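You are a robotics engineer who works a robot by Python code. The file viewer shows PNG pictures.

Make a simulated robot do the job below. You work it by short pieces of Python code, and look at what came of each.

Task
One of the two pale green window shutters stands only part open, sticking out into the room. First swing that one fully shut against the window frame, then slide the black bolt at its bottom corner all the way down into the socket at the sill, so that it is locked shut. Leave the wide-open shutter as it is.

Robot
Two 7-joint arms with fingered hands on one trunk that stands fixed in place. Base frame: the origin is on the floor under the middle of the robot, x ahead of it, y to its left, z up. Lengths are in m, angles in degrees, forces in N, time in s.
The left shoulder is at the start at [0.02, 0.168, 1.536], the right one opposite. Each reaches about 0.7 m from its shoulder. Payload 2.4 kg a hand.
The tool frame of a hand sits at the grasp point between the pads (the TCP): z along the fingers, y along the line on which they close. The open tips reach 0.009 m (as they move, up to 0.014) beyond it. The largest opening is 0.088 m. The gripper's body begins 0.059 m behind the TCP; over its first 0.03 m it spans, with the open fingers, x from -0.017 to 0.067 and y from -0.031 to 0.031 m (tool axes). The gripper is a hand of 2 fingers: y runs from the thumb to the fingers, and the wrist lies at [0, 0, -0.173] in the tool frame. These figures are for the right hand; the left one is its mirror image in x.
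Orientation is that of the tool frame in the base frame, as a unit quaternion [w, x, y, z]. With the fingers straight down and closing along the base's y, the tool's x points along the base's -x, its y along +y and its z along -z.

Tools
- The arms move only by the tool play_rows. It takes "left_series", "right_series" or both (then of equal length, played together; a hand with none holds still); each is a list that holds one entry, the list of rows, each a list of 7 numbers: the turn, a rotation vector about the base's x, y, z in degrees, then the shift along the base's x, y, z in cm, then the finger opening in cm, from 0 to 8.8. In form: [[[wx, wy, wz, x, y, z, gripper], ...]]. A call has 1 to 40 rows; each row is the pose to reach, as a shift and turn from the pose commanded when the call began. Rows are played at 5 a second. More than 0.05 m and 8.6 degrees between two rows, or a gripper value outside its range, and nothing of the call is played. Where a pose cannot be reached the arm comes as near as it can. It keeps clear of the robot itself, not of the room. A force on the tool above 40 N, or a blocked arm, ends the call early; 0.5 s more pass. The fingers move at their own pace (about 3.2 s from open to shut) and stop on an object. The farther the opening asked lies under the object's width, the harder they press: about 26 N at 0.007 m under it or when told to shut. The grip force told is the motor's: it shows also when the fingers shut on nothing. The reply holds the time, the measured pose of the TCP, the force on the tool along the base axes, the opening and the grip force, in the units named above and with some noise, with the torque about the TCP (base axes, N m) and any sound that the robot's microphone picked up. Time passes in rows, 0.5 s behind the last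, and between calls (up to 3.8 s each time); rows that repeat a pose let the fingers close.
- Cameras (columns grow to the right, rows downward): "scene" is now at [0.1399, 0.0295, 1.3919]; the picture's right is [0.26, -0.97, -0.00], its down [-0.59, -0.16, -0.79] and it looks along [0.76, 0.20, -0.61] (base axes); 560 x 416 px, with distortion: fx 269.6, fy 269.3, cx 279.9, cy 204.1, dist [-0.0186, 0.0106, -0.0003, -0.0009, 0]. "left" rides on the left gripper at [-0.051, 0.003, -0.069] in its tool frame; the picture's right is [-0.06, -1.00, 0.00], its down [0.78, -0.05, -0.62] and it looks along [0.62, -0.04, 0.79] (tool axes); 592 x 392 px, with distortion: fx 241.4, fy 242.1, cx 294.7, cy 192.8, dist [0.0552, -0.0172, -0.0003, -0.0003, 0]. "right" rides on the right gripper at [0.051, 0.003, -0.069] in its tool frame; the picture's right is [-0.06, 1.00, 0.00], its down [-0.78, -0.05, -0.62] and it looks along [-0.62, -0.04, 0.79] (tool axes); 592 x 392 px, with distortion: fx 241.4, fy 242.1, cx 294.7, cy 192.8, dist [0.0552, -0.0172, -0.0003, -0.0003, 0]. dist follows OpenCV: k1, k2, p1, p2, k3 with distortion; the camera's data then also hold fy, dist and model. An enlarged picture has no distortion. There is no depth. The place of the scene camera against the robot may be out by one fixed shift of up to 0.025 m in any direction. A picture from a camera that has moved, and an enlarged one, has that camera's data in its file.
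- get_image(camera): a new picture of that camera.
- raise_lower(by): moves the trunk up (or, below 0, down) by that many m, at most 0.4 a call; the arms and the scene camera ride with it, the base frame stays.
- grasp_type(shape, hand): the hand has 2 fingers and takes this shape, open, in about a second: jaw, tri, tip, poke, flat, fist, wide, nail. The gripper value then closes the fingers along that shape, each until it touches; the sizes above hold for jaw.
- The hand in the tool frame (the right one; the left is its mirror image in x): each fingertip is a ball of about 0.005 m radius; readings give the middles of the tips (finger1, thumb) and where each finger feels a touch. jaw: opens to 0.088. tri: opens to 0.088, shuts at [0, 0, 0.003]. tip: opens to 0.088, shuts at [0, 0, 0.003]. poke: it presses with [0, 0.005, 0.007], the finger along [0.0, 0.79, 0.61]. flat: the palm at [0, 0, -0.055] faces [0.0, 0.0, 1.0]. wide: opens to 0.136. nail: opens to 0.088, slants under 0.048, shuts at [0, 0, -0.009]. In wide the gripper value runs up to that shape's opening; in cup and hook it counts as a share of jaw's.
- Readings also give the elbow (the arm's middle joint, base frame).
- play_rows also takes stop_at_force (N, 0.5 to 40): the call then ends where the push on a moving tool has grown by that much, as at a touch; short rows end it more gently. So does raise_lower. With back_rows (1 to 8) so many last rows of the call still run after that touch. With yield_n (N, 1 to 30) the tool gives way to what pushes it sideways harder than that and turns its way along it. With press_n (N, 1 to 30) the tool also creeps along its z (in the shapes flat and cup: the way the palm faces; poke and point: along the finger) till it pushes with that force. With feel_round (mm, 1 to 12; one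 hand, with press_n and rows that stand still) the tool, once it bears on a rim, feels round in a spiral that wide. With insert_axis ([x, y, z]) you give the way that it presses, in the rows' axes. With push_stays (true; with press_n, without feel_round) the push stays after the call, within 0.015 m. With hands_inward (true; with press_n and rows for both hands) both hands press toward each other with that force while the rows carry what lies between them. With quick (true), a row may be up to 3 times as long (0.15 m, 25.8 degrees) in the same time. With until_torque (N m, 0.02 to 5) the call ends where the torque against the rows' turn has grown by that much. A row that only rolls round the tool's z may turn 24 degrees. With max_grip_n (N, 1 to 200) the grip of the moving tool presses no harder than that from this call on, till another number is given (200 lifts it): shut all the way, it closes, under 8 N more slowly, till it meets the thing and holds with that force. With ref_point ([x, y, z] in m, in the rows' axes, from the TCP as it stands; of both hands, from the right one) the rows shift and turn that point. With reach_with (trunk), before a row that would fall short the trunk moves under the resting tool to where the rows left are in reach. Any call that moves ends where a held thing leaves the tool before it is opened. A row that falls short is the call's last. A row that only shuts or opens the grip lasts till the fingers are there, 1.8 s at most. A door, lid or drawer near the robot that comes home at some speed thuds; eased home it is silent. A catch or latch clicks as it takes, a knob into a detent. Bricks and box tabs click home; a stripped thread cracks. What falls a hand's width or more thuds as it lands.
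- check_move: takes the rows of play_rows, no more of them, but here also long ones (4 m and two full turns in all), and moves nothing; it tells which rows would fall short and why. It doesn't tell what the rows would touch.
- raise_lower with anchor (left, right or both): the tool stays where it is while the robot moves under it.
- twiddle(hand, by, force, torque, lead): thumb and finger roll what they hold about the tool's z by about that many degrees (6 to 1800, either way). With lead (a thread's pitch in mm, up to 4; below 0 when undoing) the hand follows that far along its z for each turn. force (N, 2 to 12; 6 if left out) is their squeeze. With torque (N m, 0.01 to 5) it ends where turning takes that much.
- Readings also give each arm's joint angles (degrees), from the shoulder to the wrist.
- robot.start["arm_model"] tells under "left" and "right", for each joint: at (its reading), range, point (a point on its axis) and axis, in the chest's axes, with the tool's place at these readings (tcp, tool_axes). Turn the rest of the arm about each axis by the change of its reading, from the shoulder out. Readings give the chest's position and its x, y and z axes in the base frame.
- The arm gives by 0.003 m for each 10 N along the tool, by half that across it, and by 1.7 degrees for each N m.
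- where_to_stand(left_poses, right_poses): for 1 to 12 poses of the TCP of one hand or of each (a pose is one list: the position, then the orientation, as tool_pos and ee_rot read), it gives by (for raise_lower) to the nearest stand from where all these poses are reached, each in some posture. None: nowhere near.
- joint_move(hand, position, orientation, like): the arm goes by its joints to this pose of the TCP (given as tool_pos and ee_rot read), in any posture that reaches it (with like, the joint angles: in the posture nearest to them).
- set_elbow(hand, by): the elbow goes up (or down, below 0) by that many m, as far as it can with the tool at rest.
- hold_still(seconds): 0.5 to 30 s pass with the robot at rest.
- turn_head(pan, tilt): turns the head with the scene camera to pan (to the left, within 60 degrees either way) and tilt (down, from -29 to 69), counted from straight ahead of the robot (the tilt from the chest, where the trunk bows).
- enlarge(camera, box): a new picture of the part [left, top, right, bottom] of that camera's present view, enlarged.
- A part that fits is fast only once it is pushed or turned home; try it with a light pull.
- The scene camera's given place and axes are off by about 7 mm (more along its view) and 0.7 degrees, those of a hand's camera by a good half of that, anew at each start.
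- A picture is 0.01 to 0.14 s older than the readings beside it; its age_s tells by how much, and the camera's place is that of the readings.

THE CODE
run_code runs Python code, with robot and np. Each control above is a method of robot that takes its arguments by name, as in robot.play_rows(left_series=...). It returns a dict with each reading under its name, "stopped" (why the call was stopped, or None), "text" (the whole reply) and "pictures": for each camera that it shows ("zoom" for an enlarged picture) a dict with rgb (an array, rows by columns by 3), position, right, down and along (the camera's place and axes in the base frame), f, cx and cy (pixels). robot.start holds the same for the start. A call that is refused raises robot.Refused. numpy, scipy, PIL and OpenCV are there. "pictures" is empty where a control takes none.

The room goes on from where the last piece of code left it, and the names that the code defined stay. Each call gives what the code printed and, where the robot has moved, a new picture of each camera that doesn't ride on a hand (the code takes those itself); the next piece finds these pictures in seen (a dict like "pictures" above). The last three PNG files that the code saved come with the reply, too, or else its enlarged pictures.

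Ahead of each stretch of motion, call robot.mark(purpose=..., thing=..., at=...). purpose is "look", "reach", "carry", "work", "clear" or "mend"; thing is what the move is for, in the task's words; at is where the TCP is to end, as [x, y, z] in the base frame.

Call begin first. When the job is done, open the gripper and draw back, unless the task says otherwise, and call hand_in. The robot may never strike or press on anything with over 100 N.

Request:
begin()

```text
The code runs in /workdir/runs/start0.
time: 0.0
left_tool_pos: [0.4064, 0.1841, 1.435]
left_ee_rot: [-0.001, 0.0, 1.0, 0.001]
left_ft_force: [0.0, 0.4, -0.4]
left_moment: [-0.01, -0.04, -0.02]
left_finger_gap: 0.0881
left_grasp_force: 0.0
left_shape: jaw
left_fingertips: [[-0.0003, 0.0489, 0.0039], [0.0, -0.05, 0.0035]]
left_joint angles: [100.2, 48.0, -88.4, 96.2, -82.3, 98.2, -41.1]
left_elbow: [0.2177, 0.3498, 1.5748]
right_tool_pos: [0.3512, -0.0769, 1.4669]
right_ee_rot: [0.0, 0.0, 1.0, 0.001]
right_ft_force: [0.1, 0.6, -0.3]
right_moment: [0.04, 0.0, 0.02]
right_finger_gap: 0.088
right_grasp_force: 0.0
right_shape: jaw
right_fingertips: [[-0.0001, 0.049, 0.005], [-0.0002, -0.0487, 0.0026]]
right_joint angles: [120.4, 34.6, -105.3, 107.1, -65.8, 85.6, 158.3]
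right_elbow: [0.2283, -0.298, 1.6512]
trunk travel left (down, up): [-0.765, 0.085]
chest position: [0.0054, 0.0011, 1.5368]
chest axes: [[1.0, 0.0002, -0.0042], [-0.0002, 1.0, -0.0004], [0.0042, 0.0004, 1.0]]
head pan, tilt: [14.8, 37.5]
at 0 s; pictures: scene
```

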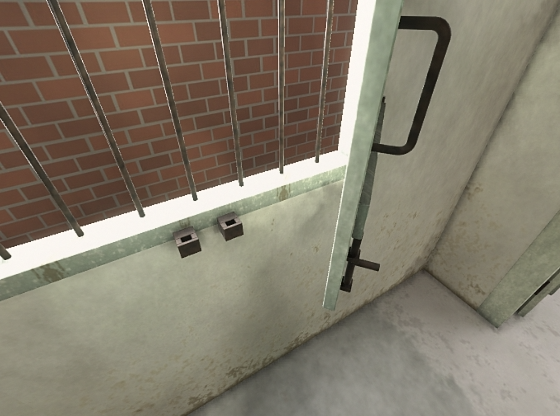

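```python
import numpy as np, cv2
from PIL import Image
print({k:v for k,v in robot.start.items() if k not in('pictures','text')})
P0=robot.start['pictures']['scene']
print({k:v for k,v in P0.items() if k!='rgb'})
L0=robot.get_image(camera='left')['pictures']['left']
R0=robot.get_image(camera='right')['pictures']['right']
for p in (L0,R0): print({k:v for k,v in p.items() if k!='rgb'})
Image.fromarray(P0['rgb']).resize((1120,832),Image.LANCZOS).save('s0.png')
Image.fromarray(L0['rgb']).save('l0.png');Image.fromarray(R0['rgb']).save('r0.png')
```

```text
{'stopped': None, 'time': 0.0, 'left_tool_pos': [0.4064, 0.1841, 1.435], 'left_ee_rot': [-0.001, 0.0, 1.0, 0.001], 'left_ft_force': [0.0, 0.4, -0.4], 'left_moment': [-0.01, -0.04, -0.02], 'left_finger_gap': 0.0881, 'left_grasp_force': 0.0, 'left_shape': 'jaw', 'left_fingertips': [[-0.0003, 0.0489, 0.0039], [0.0, -0.05, 0.0035]], 'left_joint angles': [100.2, 48.0, -88.4, 96.2, -82.3, 98.2, -41.1], 'left_elbow': [0.2177, 0.3498, 1.5748], 'right_tool_pos': [0.3512, -0.0769, 1.4669], 'right_ee_rot': [0.0, 0.0, 1.0, 0.001], 'right_ft_force': [0.1, 0.6, -0.3], 'right_moment': [0.04, 0.0, 0.02], 'right_finger_gap': 0.088, 'right_grasp_force': 0.0, 'right_shape': 'jaw', 'right_fingertips': [[-0.0001, 0.049, 0.005], [-0.0002, -0.0487, 0.0026]], 'right_joint angles': [120.4, 34.6, -105.3, 107.1, -65.8, 85.6, 158.3], 'right_elbow': [0.2283, -0.298, 1.6512], 'trunk travel left (down, up)': [-0.765, 0.085], 'chest position': [0.0054, 0.0011, 1.5368], 'chest axes': [[1.0, 0.0002, -0.0042], [-0.0002, 1.0, -0.0004], [0.0042, 0.0004, 1.0]], 'head pan, tilt': [14.8, 37.5], 'arm_model': {'left': {'at': [100.17, 48.01, -88.43, 96.21, -82.32, 98.18, -41.09], 'range': [[-66.0, 170.0], [-23.0, 147.0], [-147.0, 147.0], [2.0, 144.0], [-164.0, 164.0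], [-115.0, 115.0], [-172.0, 172.0]], 'point': [[0.0148, 0.1031, 0.0004], [0.0148, 0.1672, 0.0005], [0.0682, 0.2275, 0.0103], [0.2127, 0.3498, 0.0375], [0.2848, 0.3086, 0.0529], [0.3952, 0.1821, 0.0778], [0.3955, 0.1821, 0.0228]], 'axis': [[0.0, -1.0, -0.0004], [-0.1798, -0.0004, 0.9837], [-0.6581, -0.7432, -0.1206], [0.1998, -0.0179, -0.9797], [-0.6505, 0.7453, -0.1463], [0.7529, 0.6582, 0.0051], [-0.0065, -0.0003, 1.0]], 'slides': [False, False, False, False, False, False, False], 'tcp': [0.3963, 0.1821, -0.0953], 'tool_axes': [[-1.0, -0.0012, -0.0065], [-0.0012, 1.0, 0.0003], [0.0065, 0.0003, -1.0]]}, 'right': {'at': [120.36, 34.57, -105.33, 107.14, -65.78, 85.55, 158.31], 'range': [[-66.0, 170.0], [-23.0, 147.0], [-147.0, 147.0], [2.0, 144.0], [-164.0, 164.0], [-115.0, 115.0], [-172.0, 172.0]], 'point': [[0.0148, -0.1044, 0.0004], [0.0148, -0.1685, 0.0003], [0.0723, -0.2145, 0.0343], [0.2232, -0.3001, 0.1148], [0.2762, -0.2346, 0.1203], [0.339, -0.0774, 0.1076], [0.3393, -0.0774, 0.0526]], 'axis': [[0.0, -1.0, -0.0004], [0.5083, 0.0004, -0.8612], [0.7091, -0.5676, 0.4183], [-0.3611, 0.2173, 0.9069], [0.3697, 0.9262, -0.0747], [-0.9289, 0.3703, -0.0061], [0.0067, 0.0003, -1.0]], 'slides': [False, False, False, False, False, False, False], 'tcp': [0.3401, -0.0774, -0.0655], 'tool_axes': [[-1.0, 0.0008, -0.0067], [0.0008, 1.0, 0.0004], [0.0067, 0.0003, -1.0]]}}}
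{'position': array([0.1399, 0.0295, 1.3919]), 'right': array([ 2.561e-01, -9.666e-01, -5.000e-04]), 'down': array([-0.5918, -0.1564, -0.7908]), 'along': array([ 0.7643,  0.2028, -0.6121]), 'f': 269.6, 'cx': 279.9, 'cy': 204.1, 'fy': 269.3, 'dist': array([-0.0186,  0.0106, -0.0003, -0.0009,  0.    ]), 'model': 'radial', 'age_s': 0.045}
{'position': array([0.4569, 0.1868, 1.5054]), 'right': array([ 0.0645, -0.9979,  0.0024]), 'down': array([-0.7832, -0.049 ,  0.6198]), 'along': array([-0.6184, -0.0418, -0.7848]), 'f': 241.4, 'cx': 294.7, 'cy': 192.8, 'fy': 242.1, 'dist': array([ 0.0552, -0.0172, -0.0003, -0.0003,  0.    ]), 'model': 'radial', 'age_s': 0.017}
{'position': array([ 0.2994, -0.0724,  1.5364]), 'right': array([ 0.0627,  0.998 , -0.0015]), 'down': array([ 0.7848, -0.0483,  0.6178]), 'along': array([ 0.6166, -0.04  , -0.7863]), 'f': 241.4, 'cx': 294.7, 'cy': 192.8, 'fy': 242.1, 'dist': array([ 0.0552, -0.0172, -0.0003, -0.0003,  0.    ]), 'model': 'radial', 'age_s': 0.03}
at 0 s; pictures: s0.png, l0.png, r0.png
```

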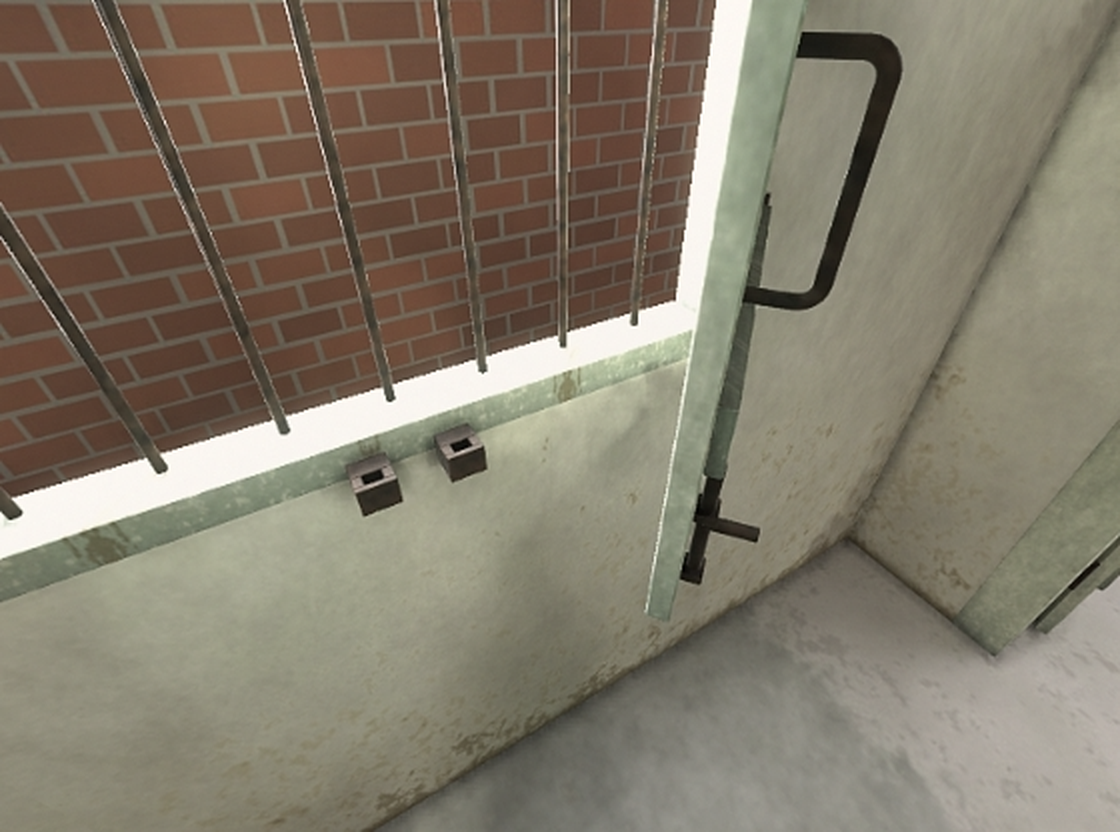

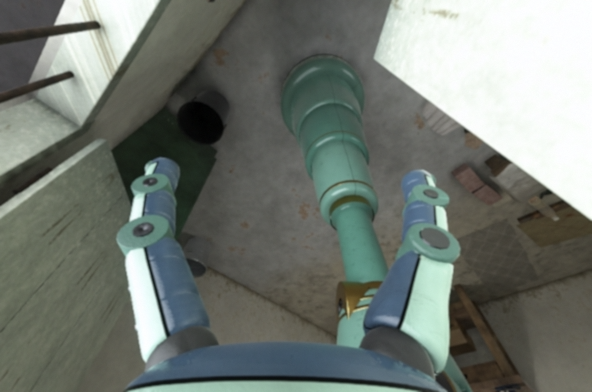

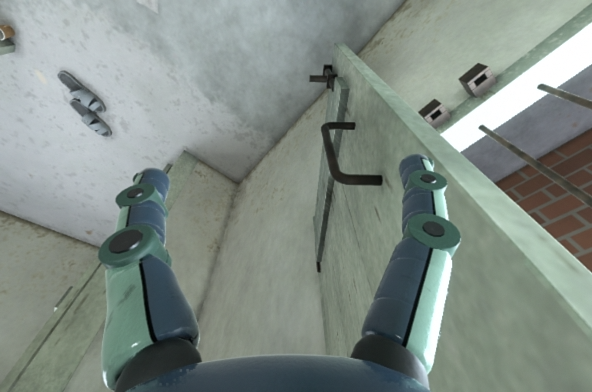

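```python
def ray(p,u,v):
    if 'dist' in p and p.get('dist') is not None:
        K=np.array([[p['f'],0,p['cx']],[0,p.get('fy',p['f']),p['cy']],[0,0,1]])
        x,y=cv2.undistortPoints(np.array([[[u,v]]],float),K,np.array(p['dist'],float))[0,0]
    else:
        x=(u-p['cx'])/p['f'];y=(v-p['cy'])/p.get('fy',p['f'])
    d=np.array(p['right'])*x+np.array(p['down'])*y+np.array(p['along'])
    return np.array(p['position'],float),d/np.linalg.norm(d)
def tri(*rs):
    A=np.zeros((3,3));b=np.zeros(3)
    for o,d in rs:
        M=np.eye(3)-np.outer(d,d);A+=M;b+=M@o
    X=np.linalg.solve(A,b)
    return X,[round(float(np.linalg.norm(np.cross(X-o,d))),4) for o,d in rs]
def proj(p,X):
    X=np.atleast_2d(X)-np.array(p['position'])
    c=np.stack([X@np.array(p['right']),X@np.array(p['down']),X@np.array(p['along'])],1)
    K=np.array([[p['f'],0,p['cx']],[0,p.get('fy',p['f']),p['cy']],[0,0,1]])
    d=np.array(p['dist'],float) if p.get('dist') is not None else np.zeros(5)
    return cv2.projectPoints(c,np.zeros(3),np.zeros(3),K,d)[0][:,0]
def onz(r,z):
    o,d=r;return o+d*(z-o[2])/d[2]
def zoom(cam,box,name):
    z=robot.enlarge(camera=cam,box=box)['pictures']['zoom']
    Image.fromarray(z['rgb']).save(name);print(name,z['rgb'].shape,{k:v for k,v in z.items() if k!='rgb'})
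    return z
Za=zoom('scene',[300,220,400,320],'za.png')
Zb=zoom('right',[290,30,390,130],'zb.png')
Zc=zoom('scene',[160,190,260,270],'zc.png')
```

```text
za.png (414, 560, 3) {'position': array([0.1399, 0.0295, 1.3919]), 'right': array([ 2.561e-01, -9.666e-01, -5.000e-04]), 'down': array([-0.5918, -0.1564, -0.7908]), 'along': array([ 0.7643,  0.2028, -0.6121]), 'f': 1105.4, 'cx': -9.5, 'cy': -65.3, 'age_s': 0.045}
zb.png (393, 592, 3) {'position': array([ 0.2994, -0.0724,  1.5364]), 'right': array([ 0.0627,  0.998 , -0.0015]), 'down': array([ 0.7848, -0.0483,  0.6178]), 'along': array([ 0.6166, -0.04  , -0.7863]), 'f': 976.8, 'cx': 114.7, 'cy': 642.9, 'age_s': 0.03}
zc.png (414, 560, 3) {'position': array([0.1399, 0.0295, 1.3919]), 'right': array([ 2.561e-01, -9.666e-01, -5.000e-04]), 'down': array([-0.5918, -0.1564, -0.7908]), 'along': array([ 0.7643,  0.2028, -0.6121]), 'f': 1388.3, 'cx': 640.8, 'cy': 72.4, 'age_s': 0.045}
at 0 s; pictures: za.png, zb.png, zc.png
```

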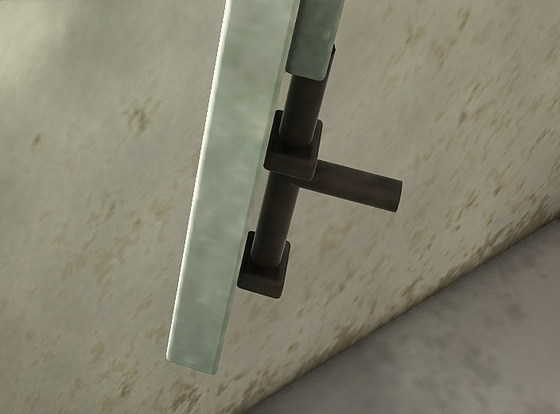

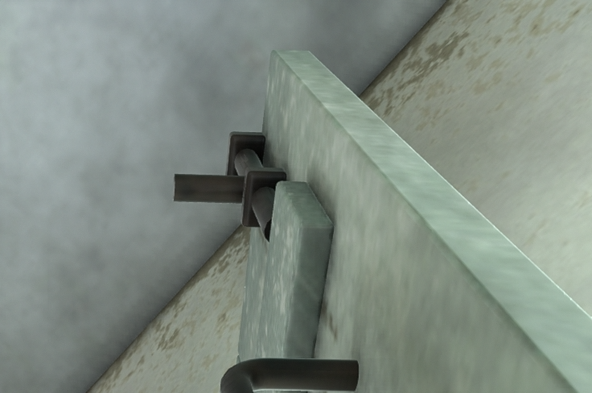

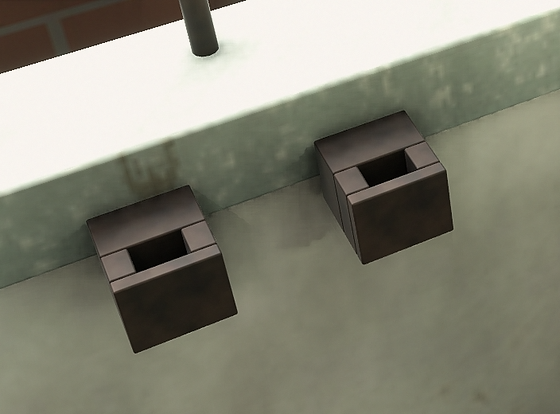

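```python
Zd=zoom('right',[400,45,520,145],'zd.png')
Ze=zoom('right',[290,105,410,205],'ze.png')
Zf=zoom('scene',[330,0,480,170],'zf.png')
```

```text
zd.png (393, 592, 3) {'position': array([ 0.2994, -0.0724,  1.5364]), 'right': array([ 0.0627,  0.998 , -0.0015]), 'down': array([ 0.7848, -0.0483,  0.6178]), 'along': array([ 0.6166, -0.04  , -0.7863]), 'f': 969.6, 'cx': -348.3, 'cy': 577.3, 'age_s': 0.03}
ze.png (393, 592, 3) {'position': array([ 0.2994, -0.0724,  1.5364]), 'right': array([ 0.0627,  0.998 , -0.0015]), 'down': array([ 0.7848, -0.0483,  0.6178]), 'along': array([ 0.6166, -0.04  , -0.7863]), 'f': 956.4, 'cx': 79.5, 'cy': 344.4, 'age_s': 0.03}
zf.png (414, 560, 3) {'position': array([0.1399, 0.0295, 1.3919]), 'right': array([ 2.561e-01, -9.666e-01, -5.000e-04]), 'down': array([-0.5918, -0.1564, -0.7908]), 'along': array([ 0.7643,  0.2028, -0.6121]), 'f': 648.9, 'cx': -23.7, 'cy': 495.7, 'age_s': 0.045}
at 0 s; pictures: zd.png, ze.png, zf.png
```

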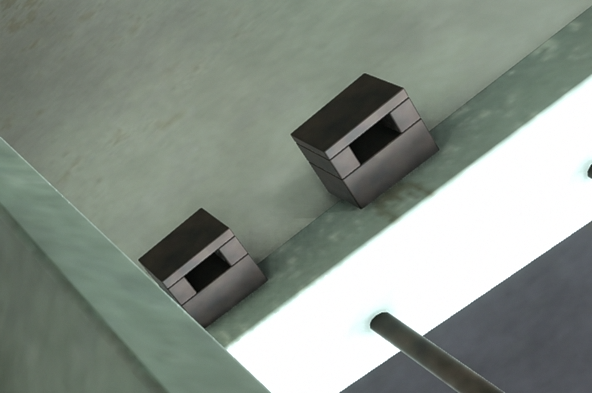

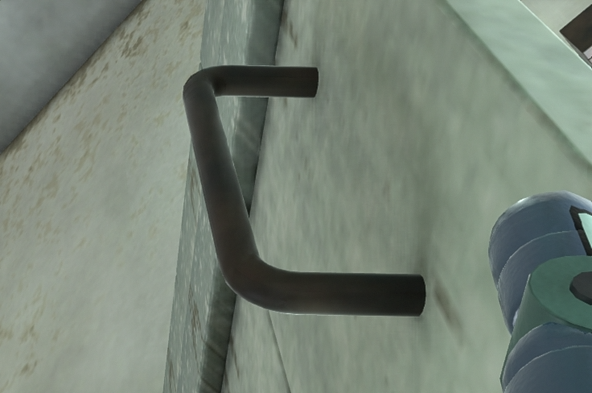

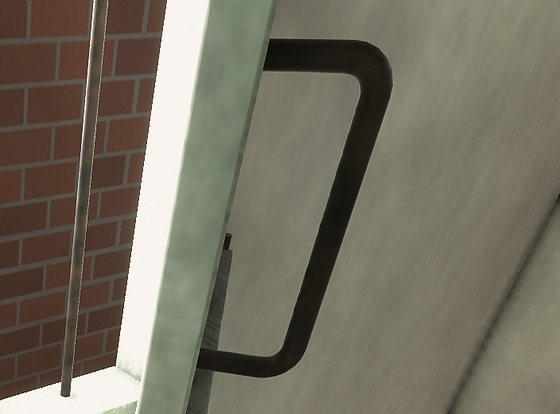

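```python
np.set_printoptions(precision=4,suppress=True)
pts={
'shut corner room':((Za,215,374),(Zb,273,51)),
'shut corner out':((Za,167,359),(Zb,310,51)),
'knob tip':((Za,399,196),(Zb,175,188)),
'handle top corner':((Zf,372,60),(Ze,250,283)),
'handle bot corner':((Zf,285,362),(Ze,203,85)),
'sockL front-left top':((Zc,113,290),(Zd,406,90)),
'sockL front-right top':((Zc,220,251),(Zd,326,153)),
'sockL front-left bot':((Zc,135,353),(Zd,365,73)),
'sockL front-right bot':((Zc,238,313),(Zd,290,134)),
'sockL back-left top':((Zc,86,221),(Zd,439,148)),
'sockL back-right top':((Zc,189,185),(Zd,361,209)),
'sockR front-left top':((Zc,351,202),(Zd,231,228)),
'sockR front-left bot':((Zc,363,265),(Zd,202,208)),
'sockR front-right bot':((Zc,453,229),(Zd,138,260)),
'sockR front-right top':((Zc,446,169),(Zd,163,282)),
'sockR back-left top':((Zc,314,141),(Zd,267,279)),
'bar':((Zc,205,50),(Zd,380,322)),
}
T={}
for k,v in pts.items():
    T[k],e=tri(*[ray(*a) for a in v]);print(k,T[k],e)
for uv in [(375/2,825/2),(600/2,685/2),(850/2,538/2),(958/2,620/2)]:
    print(onz(ray(P0,*uv),0))
```

```text
shut corner room [0.369  0.001  1.0217] [0.0069, 0.0069]
shut corner out [0.3699 0.0181 1.0223] [0.0072, 0.0072]
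knob tip [ 0.4079 -0.0483  1.0905] [0.0063, 0.0063]
handle top corner [ 0.4173 -0.0371  1.3723] [0.0075, 0.0075]
handle bot corner [ 0.4186 -0.0382  1.2656] [0.0056, 0.0056]
sockL front-left top [0.4274 0.2954 1.0197] [0.0081, 0.0081]
sockL front-right top [0.4553 0.2678 1.0192] [0.0084, 0.0084]
sockL front-left bot [0.426  0.2936 0.9876] [0.0084, 0.0084]
sockL front-right bot [0.454  0.2658 0.9872] [0.0087, 0.0087]
sockL back-left top [0.4555 0.3232 1.0208] [0.0088, 0.0088]
sockL back-right top [0.4847 0.2966 1.0195] [0.0088, 0.0088]
sockR front-left top [0.4906 0.2305 1.0207] [0.0087, 0.0087]
sockR front-left bot [0.4913 0.2307 0.9857] [0.0085, 0.0085]
sockR front-right bot [0.5189 0.2024 0.9864] [0.009, 0.009]
sockR front-right top [0.519  0.2027 1.0196] [0.0086, 0.0086]
sockR back-left top [0.5201 0.2594 1.0207] [0.0093, 0.0093]
bar [0.5379 0.3134 1.0437] [0.009, 0.009]
[0.3827 0.4985 0.    ]
[0.7917 0.0969 0.    ]
[ 1.4543 -0.5918  0.    ]
[ 1.222  -0.8427  0.    ]
at 0 s; pictures: none, as the robot has not moved
```

```python
Zg=zoom('left',[330,0,450,100],'zg.png')
Zh=zoom('left',[0,0,240,160],'zh.png')
Zi=zoom('right',[250,150,400,392],'zi.png')
```

```text
zg.png (393, 592, 3) {'position': array([0.4569, 0.1868, 1.5054]), 'right': array([ 0.0645, -0.9979,  0.0024]), 'down': array([-0.7832, -0.049 ,  0.6198]), 'along': array([-0.6184, -0.0418, -0.7848]), 'f': 980.0, 'cx': -81.7, 'cy': 759.0, 'age_s': 0.017}
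zh.png (393, 592, 3) {'position': array([0.4569, 0.1868, 1.5054]), 'right': array([ 0.0645, -0.9979,  0.0024]), 'down': array([-0.7832, -0.049 ,  0.6198]), 'along': array([-0.6184, -0.0418, -0.7848]), 'f': 609.1, 'cx': 719.2, 'cy': 471.2, 'age_s': 0.017}
zi.png (393, 592, 3) {'position': array([ 0.2994, -0.0724,  1.5364]), 'right': array([ 0.0627,  0.998 , -0.0015]), 'down': array([ 0.7848, -0.0483,  0.6178]), 'along': array([ 0.6166, -0.04  , -0.7863]), 'f': 401.9, 'cx': 246.3, 'cy': 70.8, 'age_s': 0.03}
at 0 s; pictures: zg.png, zh.png, zi.png
```

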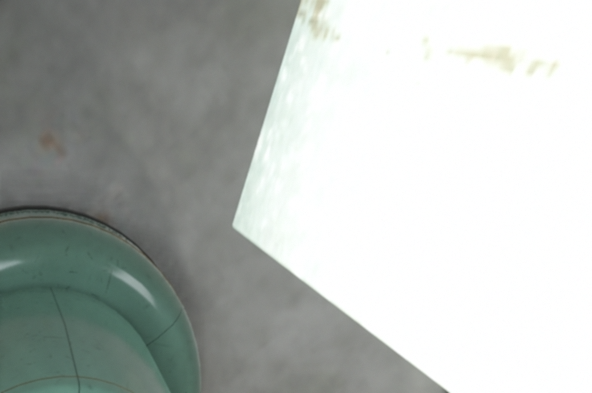

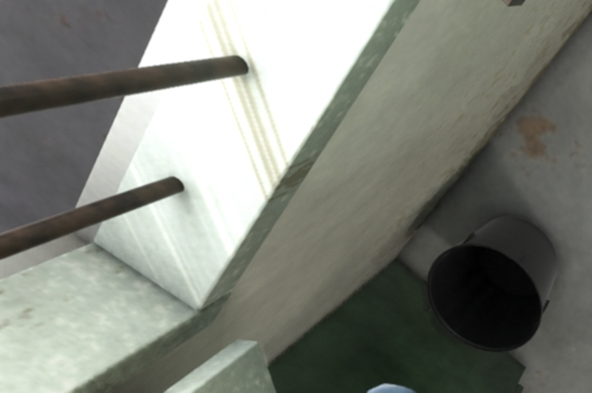

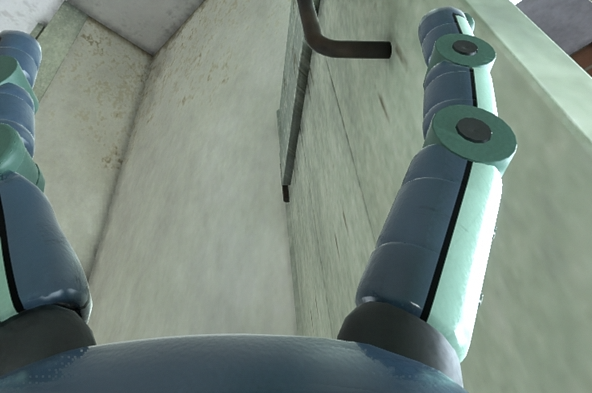

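```python
print(tri(ray(Zg,233,227),ray(Zb,310,51)))
robot.mark(purpose="look",thing="part-open shutter and its handle",at=[0.3512,-0.0769,1.4669])
r=robot.turn_head(pan=8,tilt=10)
print(r['text'])
P1=robot.get_image(camera='scene')['pictures']['scene']
print({k:v for k,v in P1.items() if k!='rgb'})
Image.fromarray(P1['rgb']).resize((1120,832),Image.LANCZOS).save('s1.png')
```

```text
(array([0.3743, 0.0223, 0.9594]), [0.0017, 0.0017])
time: 1.3
left_tool_pos: [0.4063, 0.1842, 1.4352]
left_ee_rot: [-0.001, 0.0, 1.0, 0.0]
left_ft_force: [-0.5, -0.3, 0.2]
left_moment: [0.02, -0.03, 0.0]
left_finger_gap: 0.0881
left_grasp_force: 0.0
left_shape: jaw
left_fingertips: [[-0.0003, 0.0489, 0.0039], [0.0, -0.05, 0.0035]]
left_joint angles: [100.2, 48.0, -88.4, 96.2, -82.3, 98.2, -41.1]
left_elbow: [0.2177, 0.3526, 1.5731]
right_tool_pos: [0.351, -0.0768, 1.4673]
right_ee_rot: [-0.001, 0.0, 1.0, 0.0]
right_ft_force: [0.0, 0.3, 0.3]
right_moment: [-0.03, -0.04, 0.0]
right_finger_gap: 0.088
right_grasp_force: 0.1
right_shape: jaw
right_fingertips: [[-0.0001, 0.049, 0.005], [-0.0002, -0.0487, 0.0026]]
right_joint angles: [120.4, 34.5, -105.3, 107.1, -65.7, 85.6, 158.3]
right_elbow: [0.2283, -0.298, 1.6512]
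trunk travel left (down, up): [-0.765, 0.085]
chest position: [0.0054, 0.0011, 1.5368]
chest axes: [[1.0, 0.0, -0.0042], [0.0, 1.0, -0.0004], [0.0042, 0.0004, 1.0]]
head pan, tilt: [7.9, 10.1]
{'position': array([0.1554, 0.0179, 1.4501]), 'right': array([ 0.1378, -0.9905, -0.0001]), 'down': array([-0.1768, -0.0245, -0.9839]), 'along': array([ 0.9746,  0.1356, -0.1785]), 'f': 269.6, 'cx': 279.9, 'cy': 204.1, 'fy': 269.3, 'dist': array([-0.0186,  0.0106, -0.0003, -0.0009,  0.    ]), 'model': 'radial', 'age_s': 0.033}
at 1 s; pictures: scene, s1.png
```

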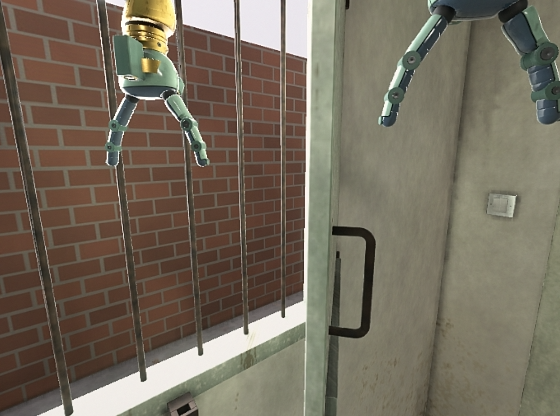

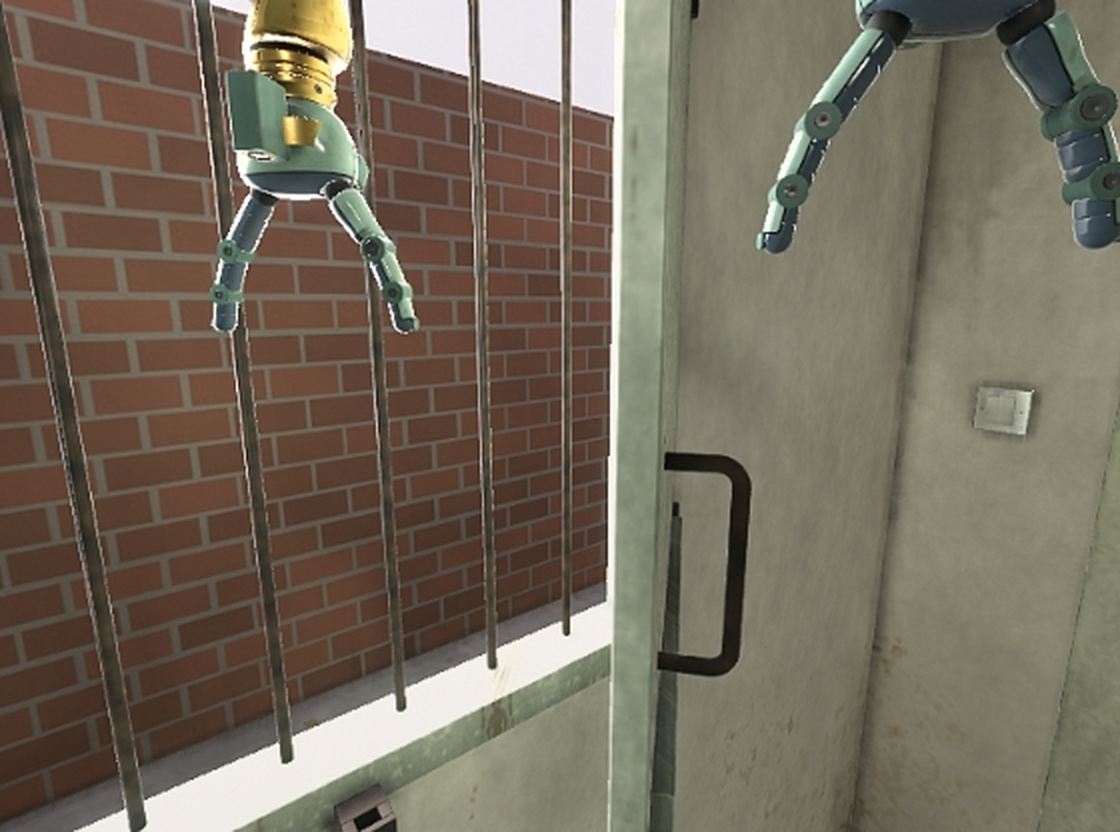

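```python
from scipy.spatial.transform import Rotation as Rot
def Rq(q): return Rot.from_quat([q[1],q[2],q[3],q[0]]).as_matrix()
def qR(R):
    q=Rot.from_matrix(R).as_quat();return [float(q[3]),float(q[0]),float(q[1]),float(q[2])]
tips={}
for h in('left','right'):
    tips[h]=np.array(r[h+'_tool_pos'])+np.array(r[h+'_fingertips'])@Rq(r[h+'_ee_rot']).T
    print(tips[h],proj(P1,tips[h])*2)
Zj=zoom('scene',[90,100,220,180],'zj.png')
Zk=zoom('scene',[365,20,560,150],'zk.png')
Zl=zoom('scene',[280,210,400,350],'zl.png')
print(proj(Zj,tips['left']),proj(Zk,tips['right']))
```

```text
[[0.4066 0.2331 1.4313]
 [0.4063 0.1342 1.4317]] [[214.1509 347.8602]
 [395.0255 348.7849]]
[[ 0.3511 -0.0278  1.4623]
 [ 0.3512 -0.1255  1.4647]] [[ 772.4002  274.3781]
 [1094.1974  264.2859]]
zj.png (414, 560, 3) {'position': array([0.1554, 0.0179, 1.4501]), 'right': array([ 0.1378, -0.9905, -0.0001]), 'down': array([-0.1768, -0.0245, -0.9839]), 'along': array([ 0.9746,  0.1356, -0.1785]), 'f': 1152.7, 'cx': 816.1, 'cy': 482.3, 'age_s': 0.033}
zk.png (414, 560, 3) {'position': array([0.1554, 0.0179, 1.4501]), 'right': array([ 0.1378, -0.9905, -0.0001]), 'down': array([-0.1768, -0.0245, -0.9839]), 'along': array([ 0.9746,  0.1356, -0.1785]), 'f': 764.3, 'cx': -242.2, 'cy': 547.1, 'age_s': 0.033}
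zl.png (414, 560, 3) {'position': array([0.1554, 0.0179, 1.4501]), 'right': array([ 0.1378, -0.9905, -0.0001]), 'down': array([-0.1768, -0.0245, -0.9839]), 'along': array([ 0.9746,  0.1356, -0.1785]), 'f': 789.0, 'cx': 102.4, 'cy': -17.4, 'age_s': 0.033}
[[ 74.0658 352.6897]
 [463.5212 355.0209]] [[ 60.5556 356.463 ]
 [523.215  341.1931]]
at 1 s; pictures: zj.png, zk.png, zl.png
```

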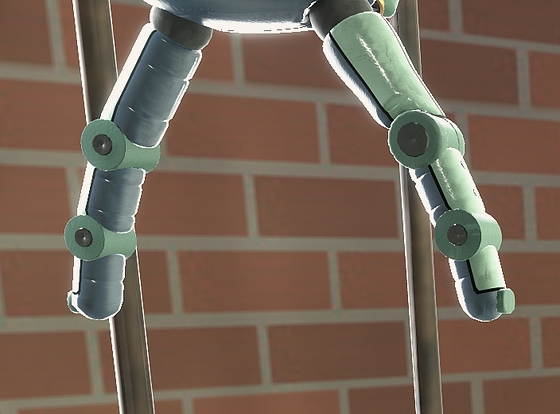

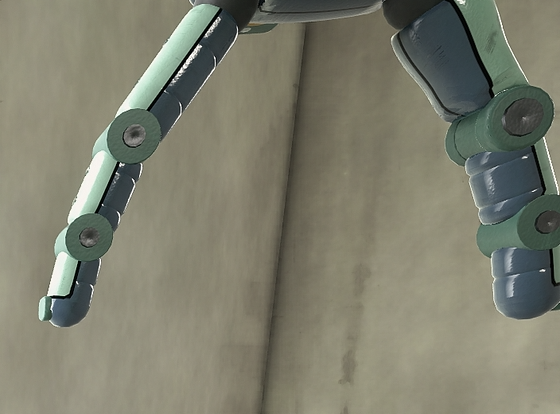

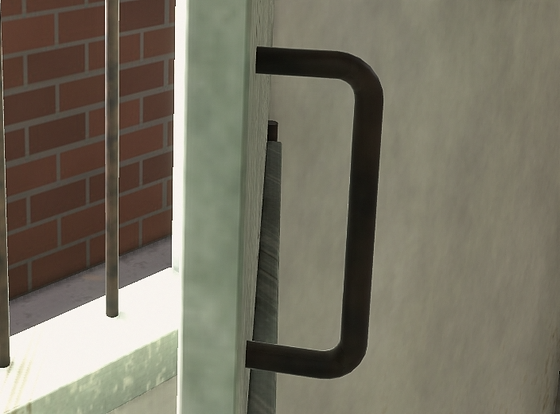

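```python
from scipy.optimize import least_squares
for z in (P0,P1,Za,Zc,Zf,Zj,Zk,Zl): z['cam']='scene'
for z in (R0,Zb,Zd,Ze,Zi): z['cam']='right'
for z in (L0,Zg,Zh): z['cam']='left'
obs={k:list(v) for k,v in pts.items()}
obs['shut corner out'].append((Zg,233,227))
obs['handle top corner']=[(Zf,370,63),(Ze,250,283),(Zl,359,74)]
obs['handle bot corner']=[(Zf,285,358),(Ze,203,85),(Zl,345,357)]
obs['handle top root']=[(Ze,423,295),(Zl,256,60),(Zf,266,55)]
obs['handle bot root']=[(Ze,317,82),(Zl,246,354),(Zf,198,359)]
obs['hinge pin top']=[(Zl,272,122),(Zf,227,234),(Zi,285,201)]
obs['floor corner']=[(P0,425,269),(Zi,153,55)]
obs['bar last']=[(Zl,111,315),(Zf,66,395)]
known=[(tips['left'][0],Zj,99,297),(tips['left'][1],Zj,481,299),(tips['right'][0],Zk,68,305),(tips['right'][1],Zk,525,292)]
cams=['scene','left','right']
def corr(p,c):
    i=cams.index(p['cam']);t=c[6*i:6*i+3];w=c[6*i+3:6*i+6]
    M=np.stack([p['right'],p['down'],p['along']],1)
    q=dict(p);M2=M@Rot.from_rotvec(w).as_matrix()
    q['position']=np.array(p['position'])+M@t+(c[18:21] if i==0 else 0)
    q['right'],q['down'],q['along']=M2.T
    return q
def BA(obs,known,verbose=True):
    keys=list(obs)
    X0=np.array([tri(*[ray(*a) for a in obs[k]])[0] for k in keys])
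    sig=np.r_[[.005]*3,[.01]*3,[.003]*3,[.006]*3,[.003]*3,[.006]*3,[.014]*3]
    def res(x):
        c=x[:21];X=x[21:].reshape(-1,3);out=[c/sig]
        for k,Xk in zip(keys,X):
            for p,u,v in obs[k]:
                out.append((proj(corr(p,c),Xk)[0]-[u,v])/p['f']/0.0025)
        for Xk,p,u,v in known:
            out.append((proj(corr(p,c),Xk)[0]-[u,v])/p['f']/0.004)
        return np.concatenate(out)
    s=least_squares(res,np.r_[np.zeros(21),X0.ravel()],loss='soft_l1')
    c=s.x[:21];X=dict(zip(keys,s.x[21:].reshape(-1,3)))
    sd=np.sqrt(np.diag(np.linalg.pinv(s.jac.T@s.jac)))[21:].reshape(-1,3)
    if verbose:
        print(s.cost,c.reshape(-1,3))
        for k,e in zip(keys,sd): print(k,X[k],e,[np.round(proj(corr(p,c),X[k])[0]-[u,v],1).tolist() for p,u,v in obs[k]])
    return c,X
C,X=BA(obs,known)
```

```text
15.16245408643077 [[-0.0012  0.0033  0.0094]
 [-0.0087 -0.0021 -0.0003]
 [ 0.0013  0.0006 -0.0001]
 [-0.0011  0.0025  0.0017]
 [ 0.0035  0.0015 -0.0009]
 [-0.003   0.0104 -0.0002]
 [-0.0143 -0.0004 -0.0054]]
shut corner room [0.3739 0.0081 0.9827] [0.0035 0.0015 0.0077] [[-0.3, -0.2], [-0.4, -0.2]]
shut corner out [0.3753 0.0266 0.9825] [0.0031 0.0014 0.007 ] [[-0.2, 0.5], [0.4, 0.5], [0.4, 0.2]]
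knob tip [ 0.4163 -0.0448  1.0553] [0.0037 0.0018 0.0061] [[-0.5, -0.3], [-0.6, -0.2]]
handle top corner [ 0.4288 -0.0327  1.3557] [0.0036 0.0011 0.0016] [[3.7, 2.1], [11.7, 0.7], [-0.0, -0.8]]
handle bot corner [ 0.4281 -0.0342  1.2441] [0.0035 0.0011 0.003 ] [[-0.1, 0.8], [0.4, -0.2], [0.4, -1.0]]
sockL front-left top [0.4395 0.3294 0.9741] [0.0051 0.0063 0.0099] [[-0.5, -0.3], [-0.3, -0.1]]
sockL front-right top [0.4698 0.2991 0.9737] [0.0055 0.0057 0.0099] [[0.1, 0.0], [0.0, 0.0]]
sockL front-left bot [0.438  0.3277 0.9388] [0.0052 0.0066 0.011 ] [[-0.2, -0.2], [-0.2, -0.1]]
sockL front-right bot [0.4685 0.2973 0.9384] [0.0056 0.0059 0.0109] [[0.3, 0.2], [0.2, 0.1]]
sockL back-left top [0.4707 0.3607 0.9741] [0.0058 0.0071 0.0103] [[0.6, 0.4], [0.4, 0.1]]
sockL back-right top [0.5023 0.3314 0.9729] [0.0062 0.0065 0.0103] [[0.4, 0.3], [0.3, 0.1]]
sockR front-left top [0.5081 0.2586 0.9754] [0.0061 0.0049 0.0098] [[0.4, 0.3], [0.3, 0.1]]
sockR front-left bot [0.5087 0.2589 0.9372] [0.0063 0.0052 0.011 ] [[-0.3, -0.2], [-0.2, -0.1]]
sockR front-right bot [0.5391 0.2283 0.9376] [0.0068 0.0046 0.011 ] [[0.5, 0.4], [0.4, 0.1]]
sockR front-right top [0.5389 0.2283 0.9742] [0.0066 0.0044 0.0099] [[0.0, 0.0], [0.0, 0.0]]
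sockR back-left top [0.5409 0.2908 0.9741] [0.0069 0.0058 0.0103] [[1.3, 0.8], [0.9, 0.3]]
bar [0.5607 0.3502 0.9989] [0.0074 0.007  0.01  ] [[0.3, 0.2], [0.2, 0.1]]
handle top root [0.4324 0.0035 1.3581] [0.0036 0.0008 0.0016] [[-3.1, -0.6], [-1.1, 0.1], [-0.7, -0.8]]
handle bot root [0.4317 0.0031 1.2382] [0.0036 0.0009 0.0031] [[-2.3, -0.3], [-0.7, 0.7], [-0.5, -1.3]]
hinge pin top [ 0.8343 -0.037   1.1843] [0.0146 0.0026 0.008 ] [[0.3, 1.0], [0.8, 0.1], [0.8, 0.3]]
floor corner [ 1.3224 -0.5337  0.0971] [0.0563 0.0298 0.0733] [[-0.3, -0.2], [-0.8, -0.2]]
bar last [0.805  0.104  1.0002] [0.0291 0.0042 0.0185] [[0.5, 0.1], [-0.4, -0.1]]
at 1 s; pictures: none, as the robot has not moved
```

```python
Lc=corr(L0,C);Zhc=corr(Zh,C)
print('open shutter',[onz(ray(Zhc,*uv),0.975) for uv in[(240,340),(258,343),(272,392)]],onz(ray(Lc,124,195),0.975))
print('sill corner',onz(ray(Zhc,198,309),0.995),onz(ray(Zhc,393,2),0.995))
Pc=corr(P0,C)
print('sill edge',[onz(ray(Pc,u/2,v/2),0.999) for u,v in[(2,558),(350,445),(690,331)]])
print('floor',[onz(ray(Pc,u/2,v/2),0) for u,v in[(375,825),(600,685),(850,538)]])
def Rh(az,pitch,hand):
    a=np.radians(az);p=np.radians(pitch)
    z=np.array([np.cos(a)*np.cos(p),np.sin(a)*np.cos(p),-np.sin(p)])
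    up=np.array([np.cos(a)*np.sin(p),np.sin(a)*np.sin(p),np.cos(p)])
    x=up if hand=='right' else -up
    return np.stack([x,np.cross(z,x),z],1)
rp=[[0.418,-0.10,1.298]+qR(Rh(80,0,'right')),[0.428,-0.038,1.298]+qR(Rh(80,0,'right')),[0.53,0.232,1.298]+qR(Rh(40,0,'right'))]
lp=[[0.37,0.24,1.12]+qR(Rh(30,30,'left')),[0.513,0.233,1.055]+qR(Rh(45,25,'left')),[0.513,0.233,1.0]+qR(Rh(45,25,'left'))]
print(robot.where_to_stand(left_poses=lp,right_poses=rp)['text'])
AM=robot.start['arm_model']
def fk(h,q,chest):
    m=AM[h];Rt=np.eye(3);t=np.zeros(3);J=[]
    for i in range(7):
        p=np.array(m['point'][i]);a=np.array(m['axis'][i]);a=a/np.linalg.norm(a)
        J.append(Rt@p+t)
        Ri=Rot.from_rotvec(a*np.radians(q[i]-m['at'][i])).as_matrix()
        t=t+Rt@(p-Ri@p);Rt=Rt@Ri
    return Rt@np.array(m['tcp'])+t+chest,Rt@np.array(m['tool_axes']).T,np.array(J)+chest
def ik(h,p,R,chest,q0):
    rg=np.array(AM[h]['range'])
    def f(q):
        a,b,_=fk(h,q,chest)
        return np.r_[(a-p)*1000,Rot.from_matrix(b@R.T).as_rotvec()*200,(q-q0)*0.02]
    s=least_squares(f,np.clip(q0,rg[:,0]+1.1,rg[:,1]-1.1),bounds=(rg[:,0]+1,rg[:,1]-1))
    return s.x,np.linalg.norm(s.fun[:6])
from scipy.spatial.transform import Slerp
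for dz in(-0.15,-0.22):
  ch=np.array([0.0054,0.0011,1.5368+dz])
  for h,ps in(('right',rp),('left',lp)):
    q=np.array(r[h+'_joint angles']);p0=np.array(r[h+'_tool_pos'])+[0,0,dz];Ra=Rq(r[h+'_ee_rot'])
    for P in ps:
        Rb=Rq(P[3:]);sl=Slerp([0,1],Rot.from_matrix([Ra,Rb]))
        for s in np.linspace(0,1,9)[1:]:
            q,e=ik(h,p0+(np.array(P[:3])-p0)*s,sl(s).as_matrix(),ch,q)
        print(dz,h,np.round(q),round(e,2),fk(h,q,ch)[2][3])
        p0=np.array(P[:3]);Ra=Rb
```

```text
open shutter [array([0.1678, 0.6177, 0.975 ]), array([0.1657, 0.6021, 0.975 ]), array([0.1113, 0.6098, 0.975 ])] [0.0012 0.6231 0.975 ]
sill corner [0.2069 0.6257 0.995 ] [0.4359 0.398  0.995 ]
sill edge [array([0.2768, 0.5583, 0.999 ]), array([0.4786, 0.3526, 0.999 ]), array([0.8093, 0.0259, 0.999 ])]
floor [array([0.3576, 0.4938, 0.    ]), array([0.7612, 0.0975, 0.    ]), array([ 1.4114, -0.5782,  0.    ])]
by: None
-0.15 right [ 77.  60. -91.  95.   4.  46. 164.] 0.0 [ 0.1732 -0.3891  1.3512]
-0.15 right [ 77.  52. -90.  96.   4.  36. 163.] 0.0 [ 0.2048 -0.3621  1.3442]
-0.15 right [ 63. -12. -66.  57. -18. -22. 159.] 0.01 [ 0.2569 -0.0867  1.2809]
-0.15 left [  97.   40. -146.  126. -163.   91.   54.] 9.85 [0.2392 0.3291 1.3936]
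-0.15 left [  78.   17. -136.   67. -150.   74.   48.] 0.0 [0.2747 0.2308 1.3153]
-0.15 left [  67.   11. -136.   49. -151.   67.   48.] 0.0 [0.2607 0.2013 1.265 ]
-0.22 right [  95.   62. -100.   98.    8.   45.  171.] 0.0 [ 0.1708 -0.3935  1.3246]
-0.22 right [ 93.  53. -98.  99.  10.  35. 169.] 0.0 [ 0.2048 -0.3667  1.3237]
-0.22 right [ 80.  -9. -79.  62.  -3. -29. 167.] 0.0 [ 0.2806 -0.1007  1.2776]
-0.22 left [ 103.   53. -136.  136. -163.   94.   38.] 0.05 [0.197  0.3735 1.3396]
-0.22 left [  86.   27. -127.   82. -152.   83.   39.] 0.0 [0.2702 0.2693 1.283 ]
-0.22 left [  77.   22. -128.   71. -155.   78.   43.] 0.0 [0.2695 0.2487 1.2448]
at 1 s; pictures: scene
```

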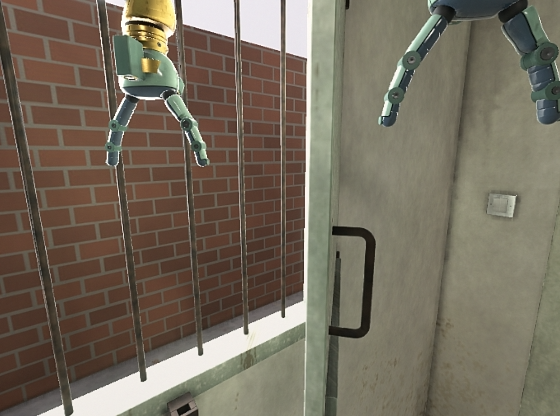

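```python
for P in rp: print('R',P[:3],robot.where_to_stand(right_poses=[P])['text'])
for P in lp: print('L',P[:3],robot.where_to_stand(left_poses=[P])['text'])
for az in(30,45,55,65,75):
  for pit in (0,20):
    print(az,pit,robot.where_to_stand(right_poses=[[0.53,0.232,1.298]+qR(Rh(az,pit,'right'))])['text'])
```

```text
R [0.418, -0.1, 1.298] by: -0.1
R [0.428, -0.038, 1.298] by: -0.1
R [0.53, 0.232, 1.298] by: -0.4
L [0.37, 0.24, 1.12] by: 0.0
L [0.513, 0.233, 1.055] by: -0.3
L [0.513, 0.233, 1.0] by: -0.3
30 0 by: -0.4
30 20 by: None
45 0 by: -0.4
45 20 by: None
55 0 by: -0.2
55 20 by: -0.2
65 0 by: -0.3
65 20 by: None
75 0 by: None
75 20 by: None
at 1 s; pictures: scene
```

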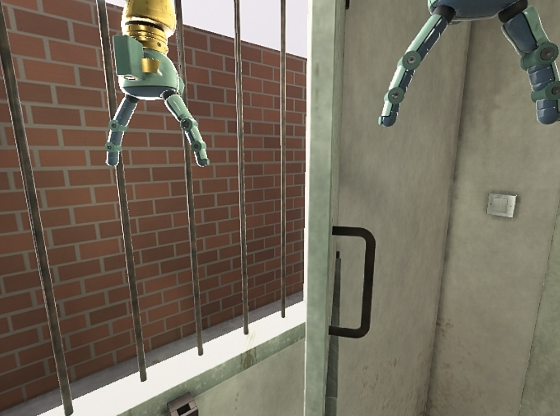

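```python
H=np.array([0.834,-0.037]);B0=np.array([0.428,-0.038])
def arc(deg,B=None):
    B=B0 if B is None else B
    a=-np.radians(deg);M=np.array([[np.cos(a),-np.sin(a)],[np.sin(a),np.cos(a)]])
    return H+M@(B-H)
def row(p0,Ra,p,R,g):
    return [float(v) for v in np.r_[np.degrees(Rot.from_matrix(R@Ra.T).as_rotvec()),(np.array(p)-p0)*100,g]]
pr=np.array(r['right_tool_pos']);Rr=Rq(r['right_ee_rot'])
for dz in(0.25,0.32,0.38):
  for azend in(35,45,55):
    rows=[row(pr,Rr,[0.418,-0.10,1.298+dz],Rh(80,0,'right'),5)]
    for s in np.linspace(0,1,9):
        rows.append(row(pr,Rr,np.r_[arc(41.5*s),1.298+dz],Rh(80+(azend-80)*s,0,'right'),5))
    print(dz,azend,robot.check_move(right_series=[rows])['text'])
```

```text
0.25 35 right hand would fall short: row 7, 8, 9, 10 (row 7: the arm would meet the other arm; short by 0.02 m and 3.0 degrees; the last pose is in reach with the trunk moved by -0.15 m; with reach_with the robot looks for a place from which the rows are in reach)
right fingertips at the last pose, as now bent (base frame): [[0.558, 0.193, 1.549], [0.501, 0.273, 1.549]]
0.25 45 right hand would fall short: row 7, 8, 9, 10 (row 7: the arm would meet the other arm; short by 0.017 m and 2.0 degrees; the last pose is in reach with the trunk moved by -0.15 m; with reach_with the robot looks for a place from which the rows are in reach)
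right fingertips at the last pose, as now bent (base frame): [[0.564, 0.199, 1.549], [0.494, 0.268, 1.549]]
0.25 55 right hand would fall short: row 7, 8, 9, 10 (row 7: the arm would meet the other arm; short by 0.012 m and 1.0 degrees; another posture of the arm reaches the last pose; with reach_with the robot looks for a place from which the rows are in reach)
right fingertips at the last pose, as now bent (base frame): [[0.569, 0.206, 1.549], [0.488, 0.262, 1.549]]
0.32 35 right hand would fall short: row 7, 8, 9, 10 (row 7: the arm would meet the other arm; short by 0.034 m and 5.0 degrees; the last pose is in reach with the trunk moved by -0.1 m; with reach_with the robot looks for a place from which the rows are in reach)
right fingertips at the last pose, as now bent (base frame): [[0.558, 0.193, 1.619], [0.501, 0.273, 1.619]]
0.32 45 right hand would fall short: row 7, 8, 9, 10 (row 7: the arm would meet the other arm; short by 0.031 m and 4.0 degrees; the last pose is in reach with the trunk moved by -0.05 m; with reach_with the robot looks for a place from which the rows are in reach)
right fingertips at the last pose, as now bent (base frame): [[0.564, 0.199, 1.619], [0.494, 0.268, 1.619]]
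0.32 55 right hand would fall short: row 7, 8, 9, 10 (row 7: the arm would meet the other arm; short by 0.026 m and 2.0 degrees; another posture of the arm reaches the last pose; with reach_with the robot looks for a place from which the rows are in reach)
right fingertips at the last pose, as now bent (base frame): [[0.569, 0.206, 1.619], [0.488, 0.262, 1.619]]
0.38 35 every row is in reach
right fingertips at the last pose, as now bent (base frame): [[0.558, 0.193, 1.679], [0.501, 0.273, 1.679]]
0.38 45 every row is in reach
right fingertips at the last pose, as now bent (base frame): [[0.564, 0.199, 1.679], [0.494, 0.268, 1.679]]
0.38 55 every row is in reach
right fingertips at the last pose, as now bent (base frame): [[0.569, 0.206, 1.679], [0.488, 0.262, 1.679]]
at 1 s; pictures: scene
```

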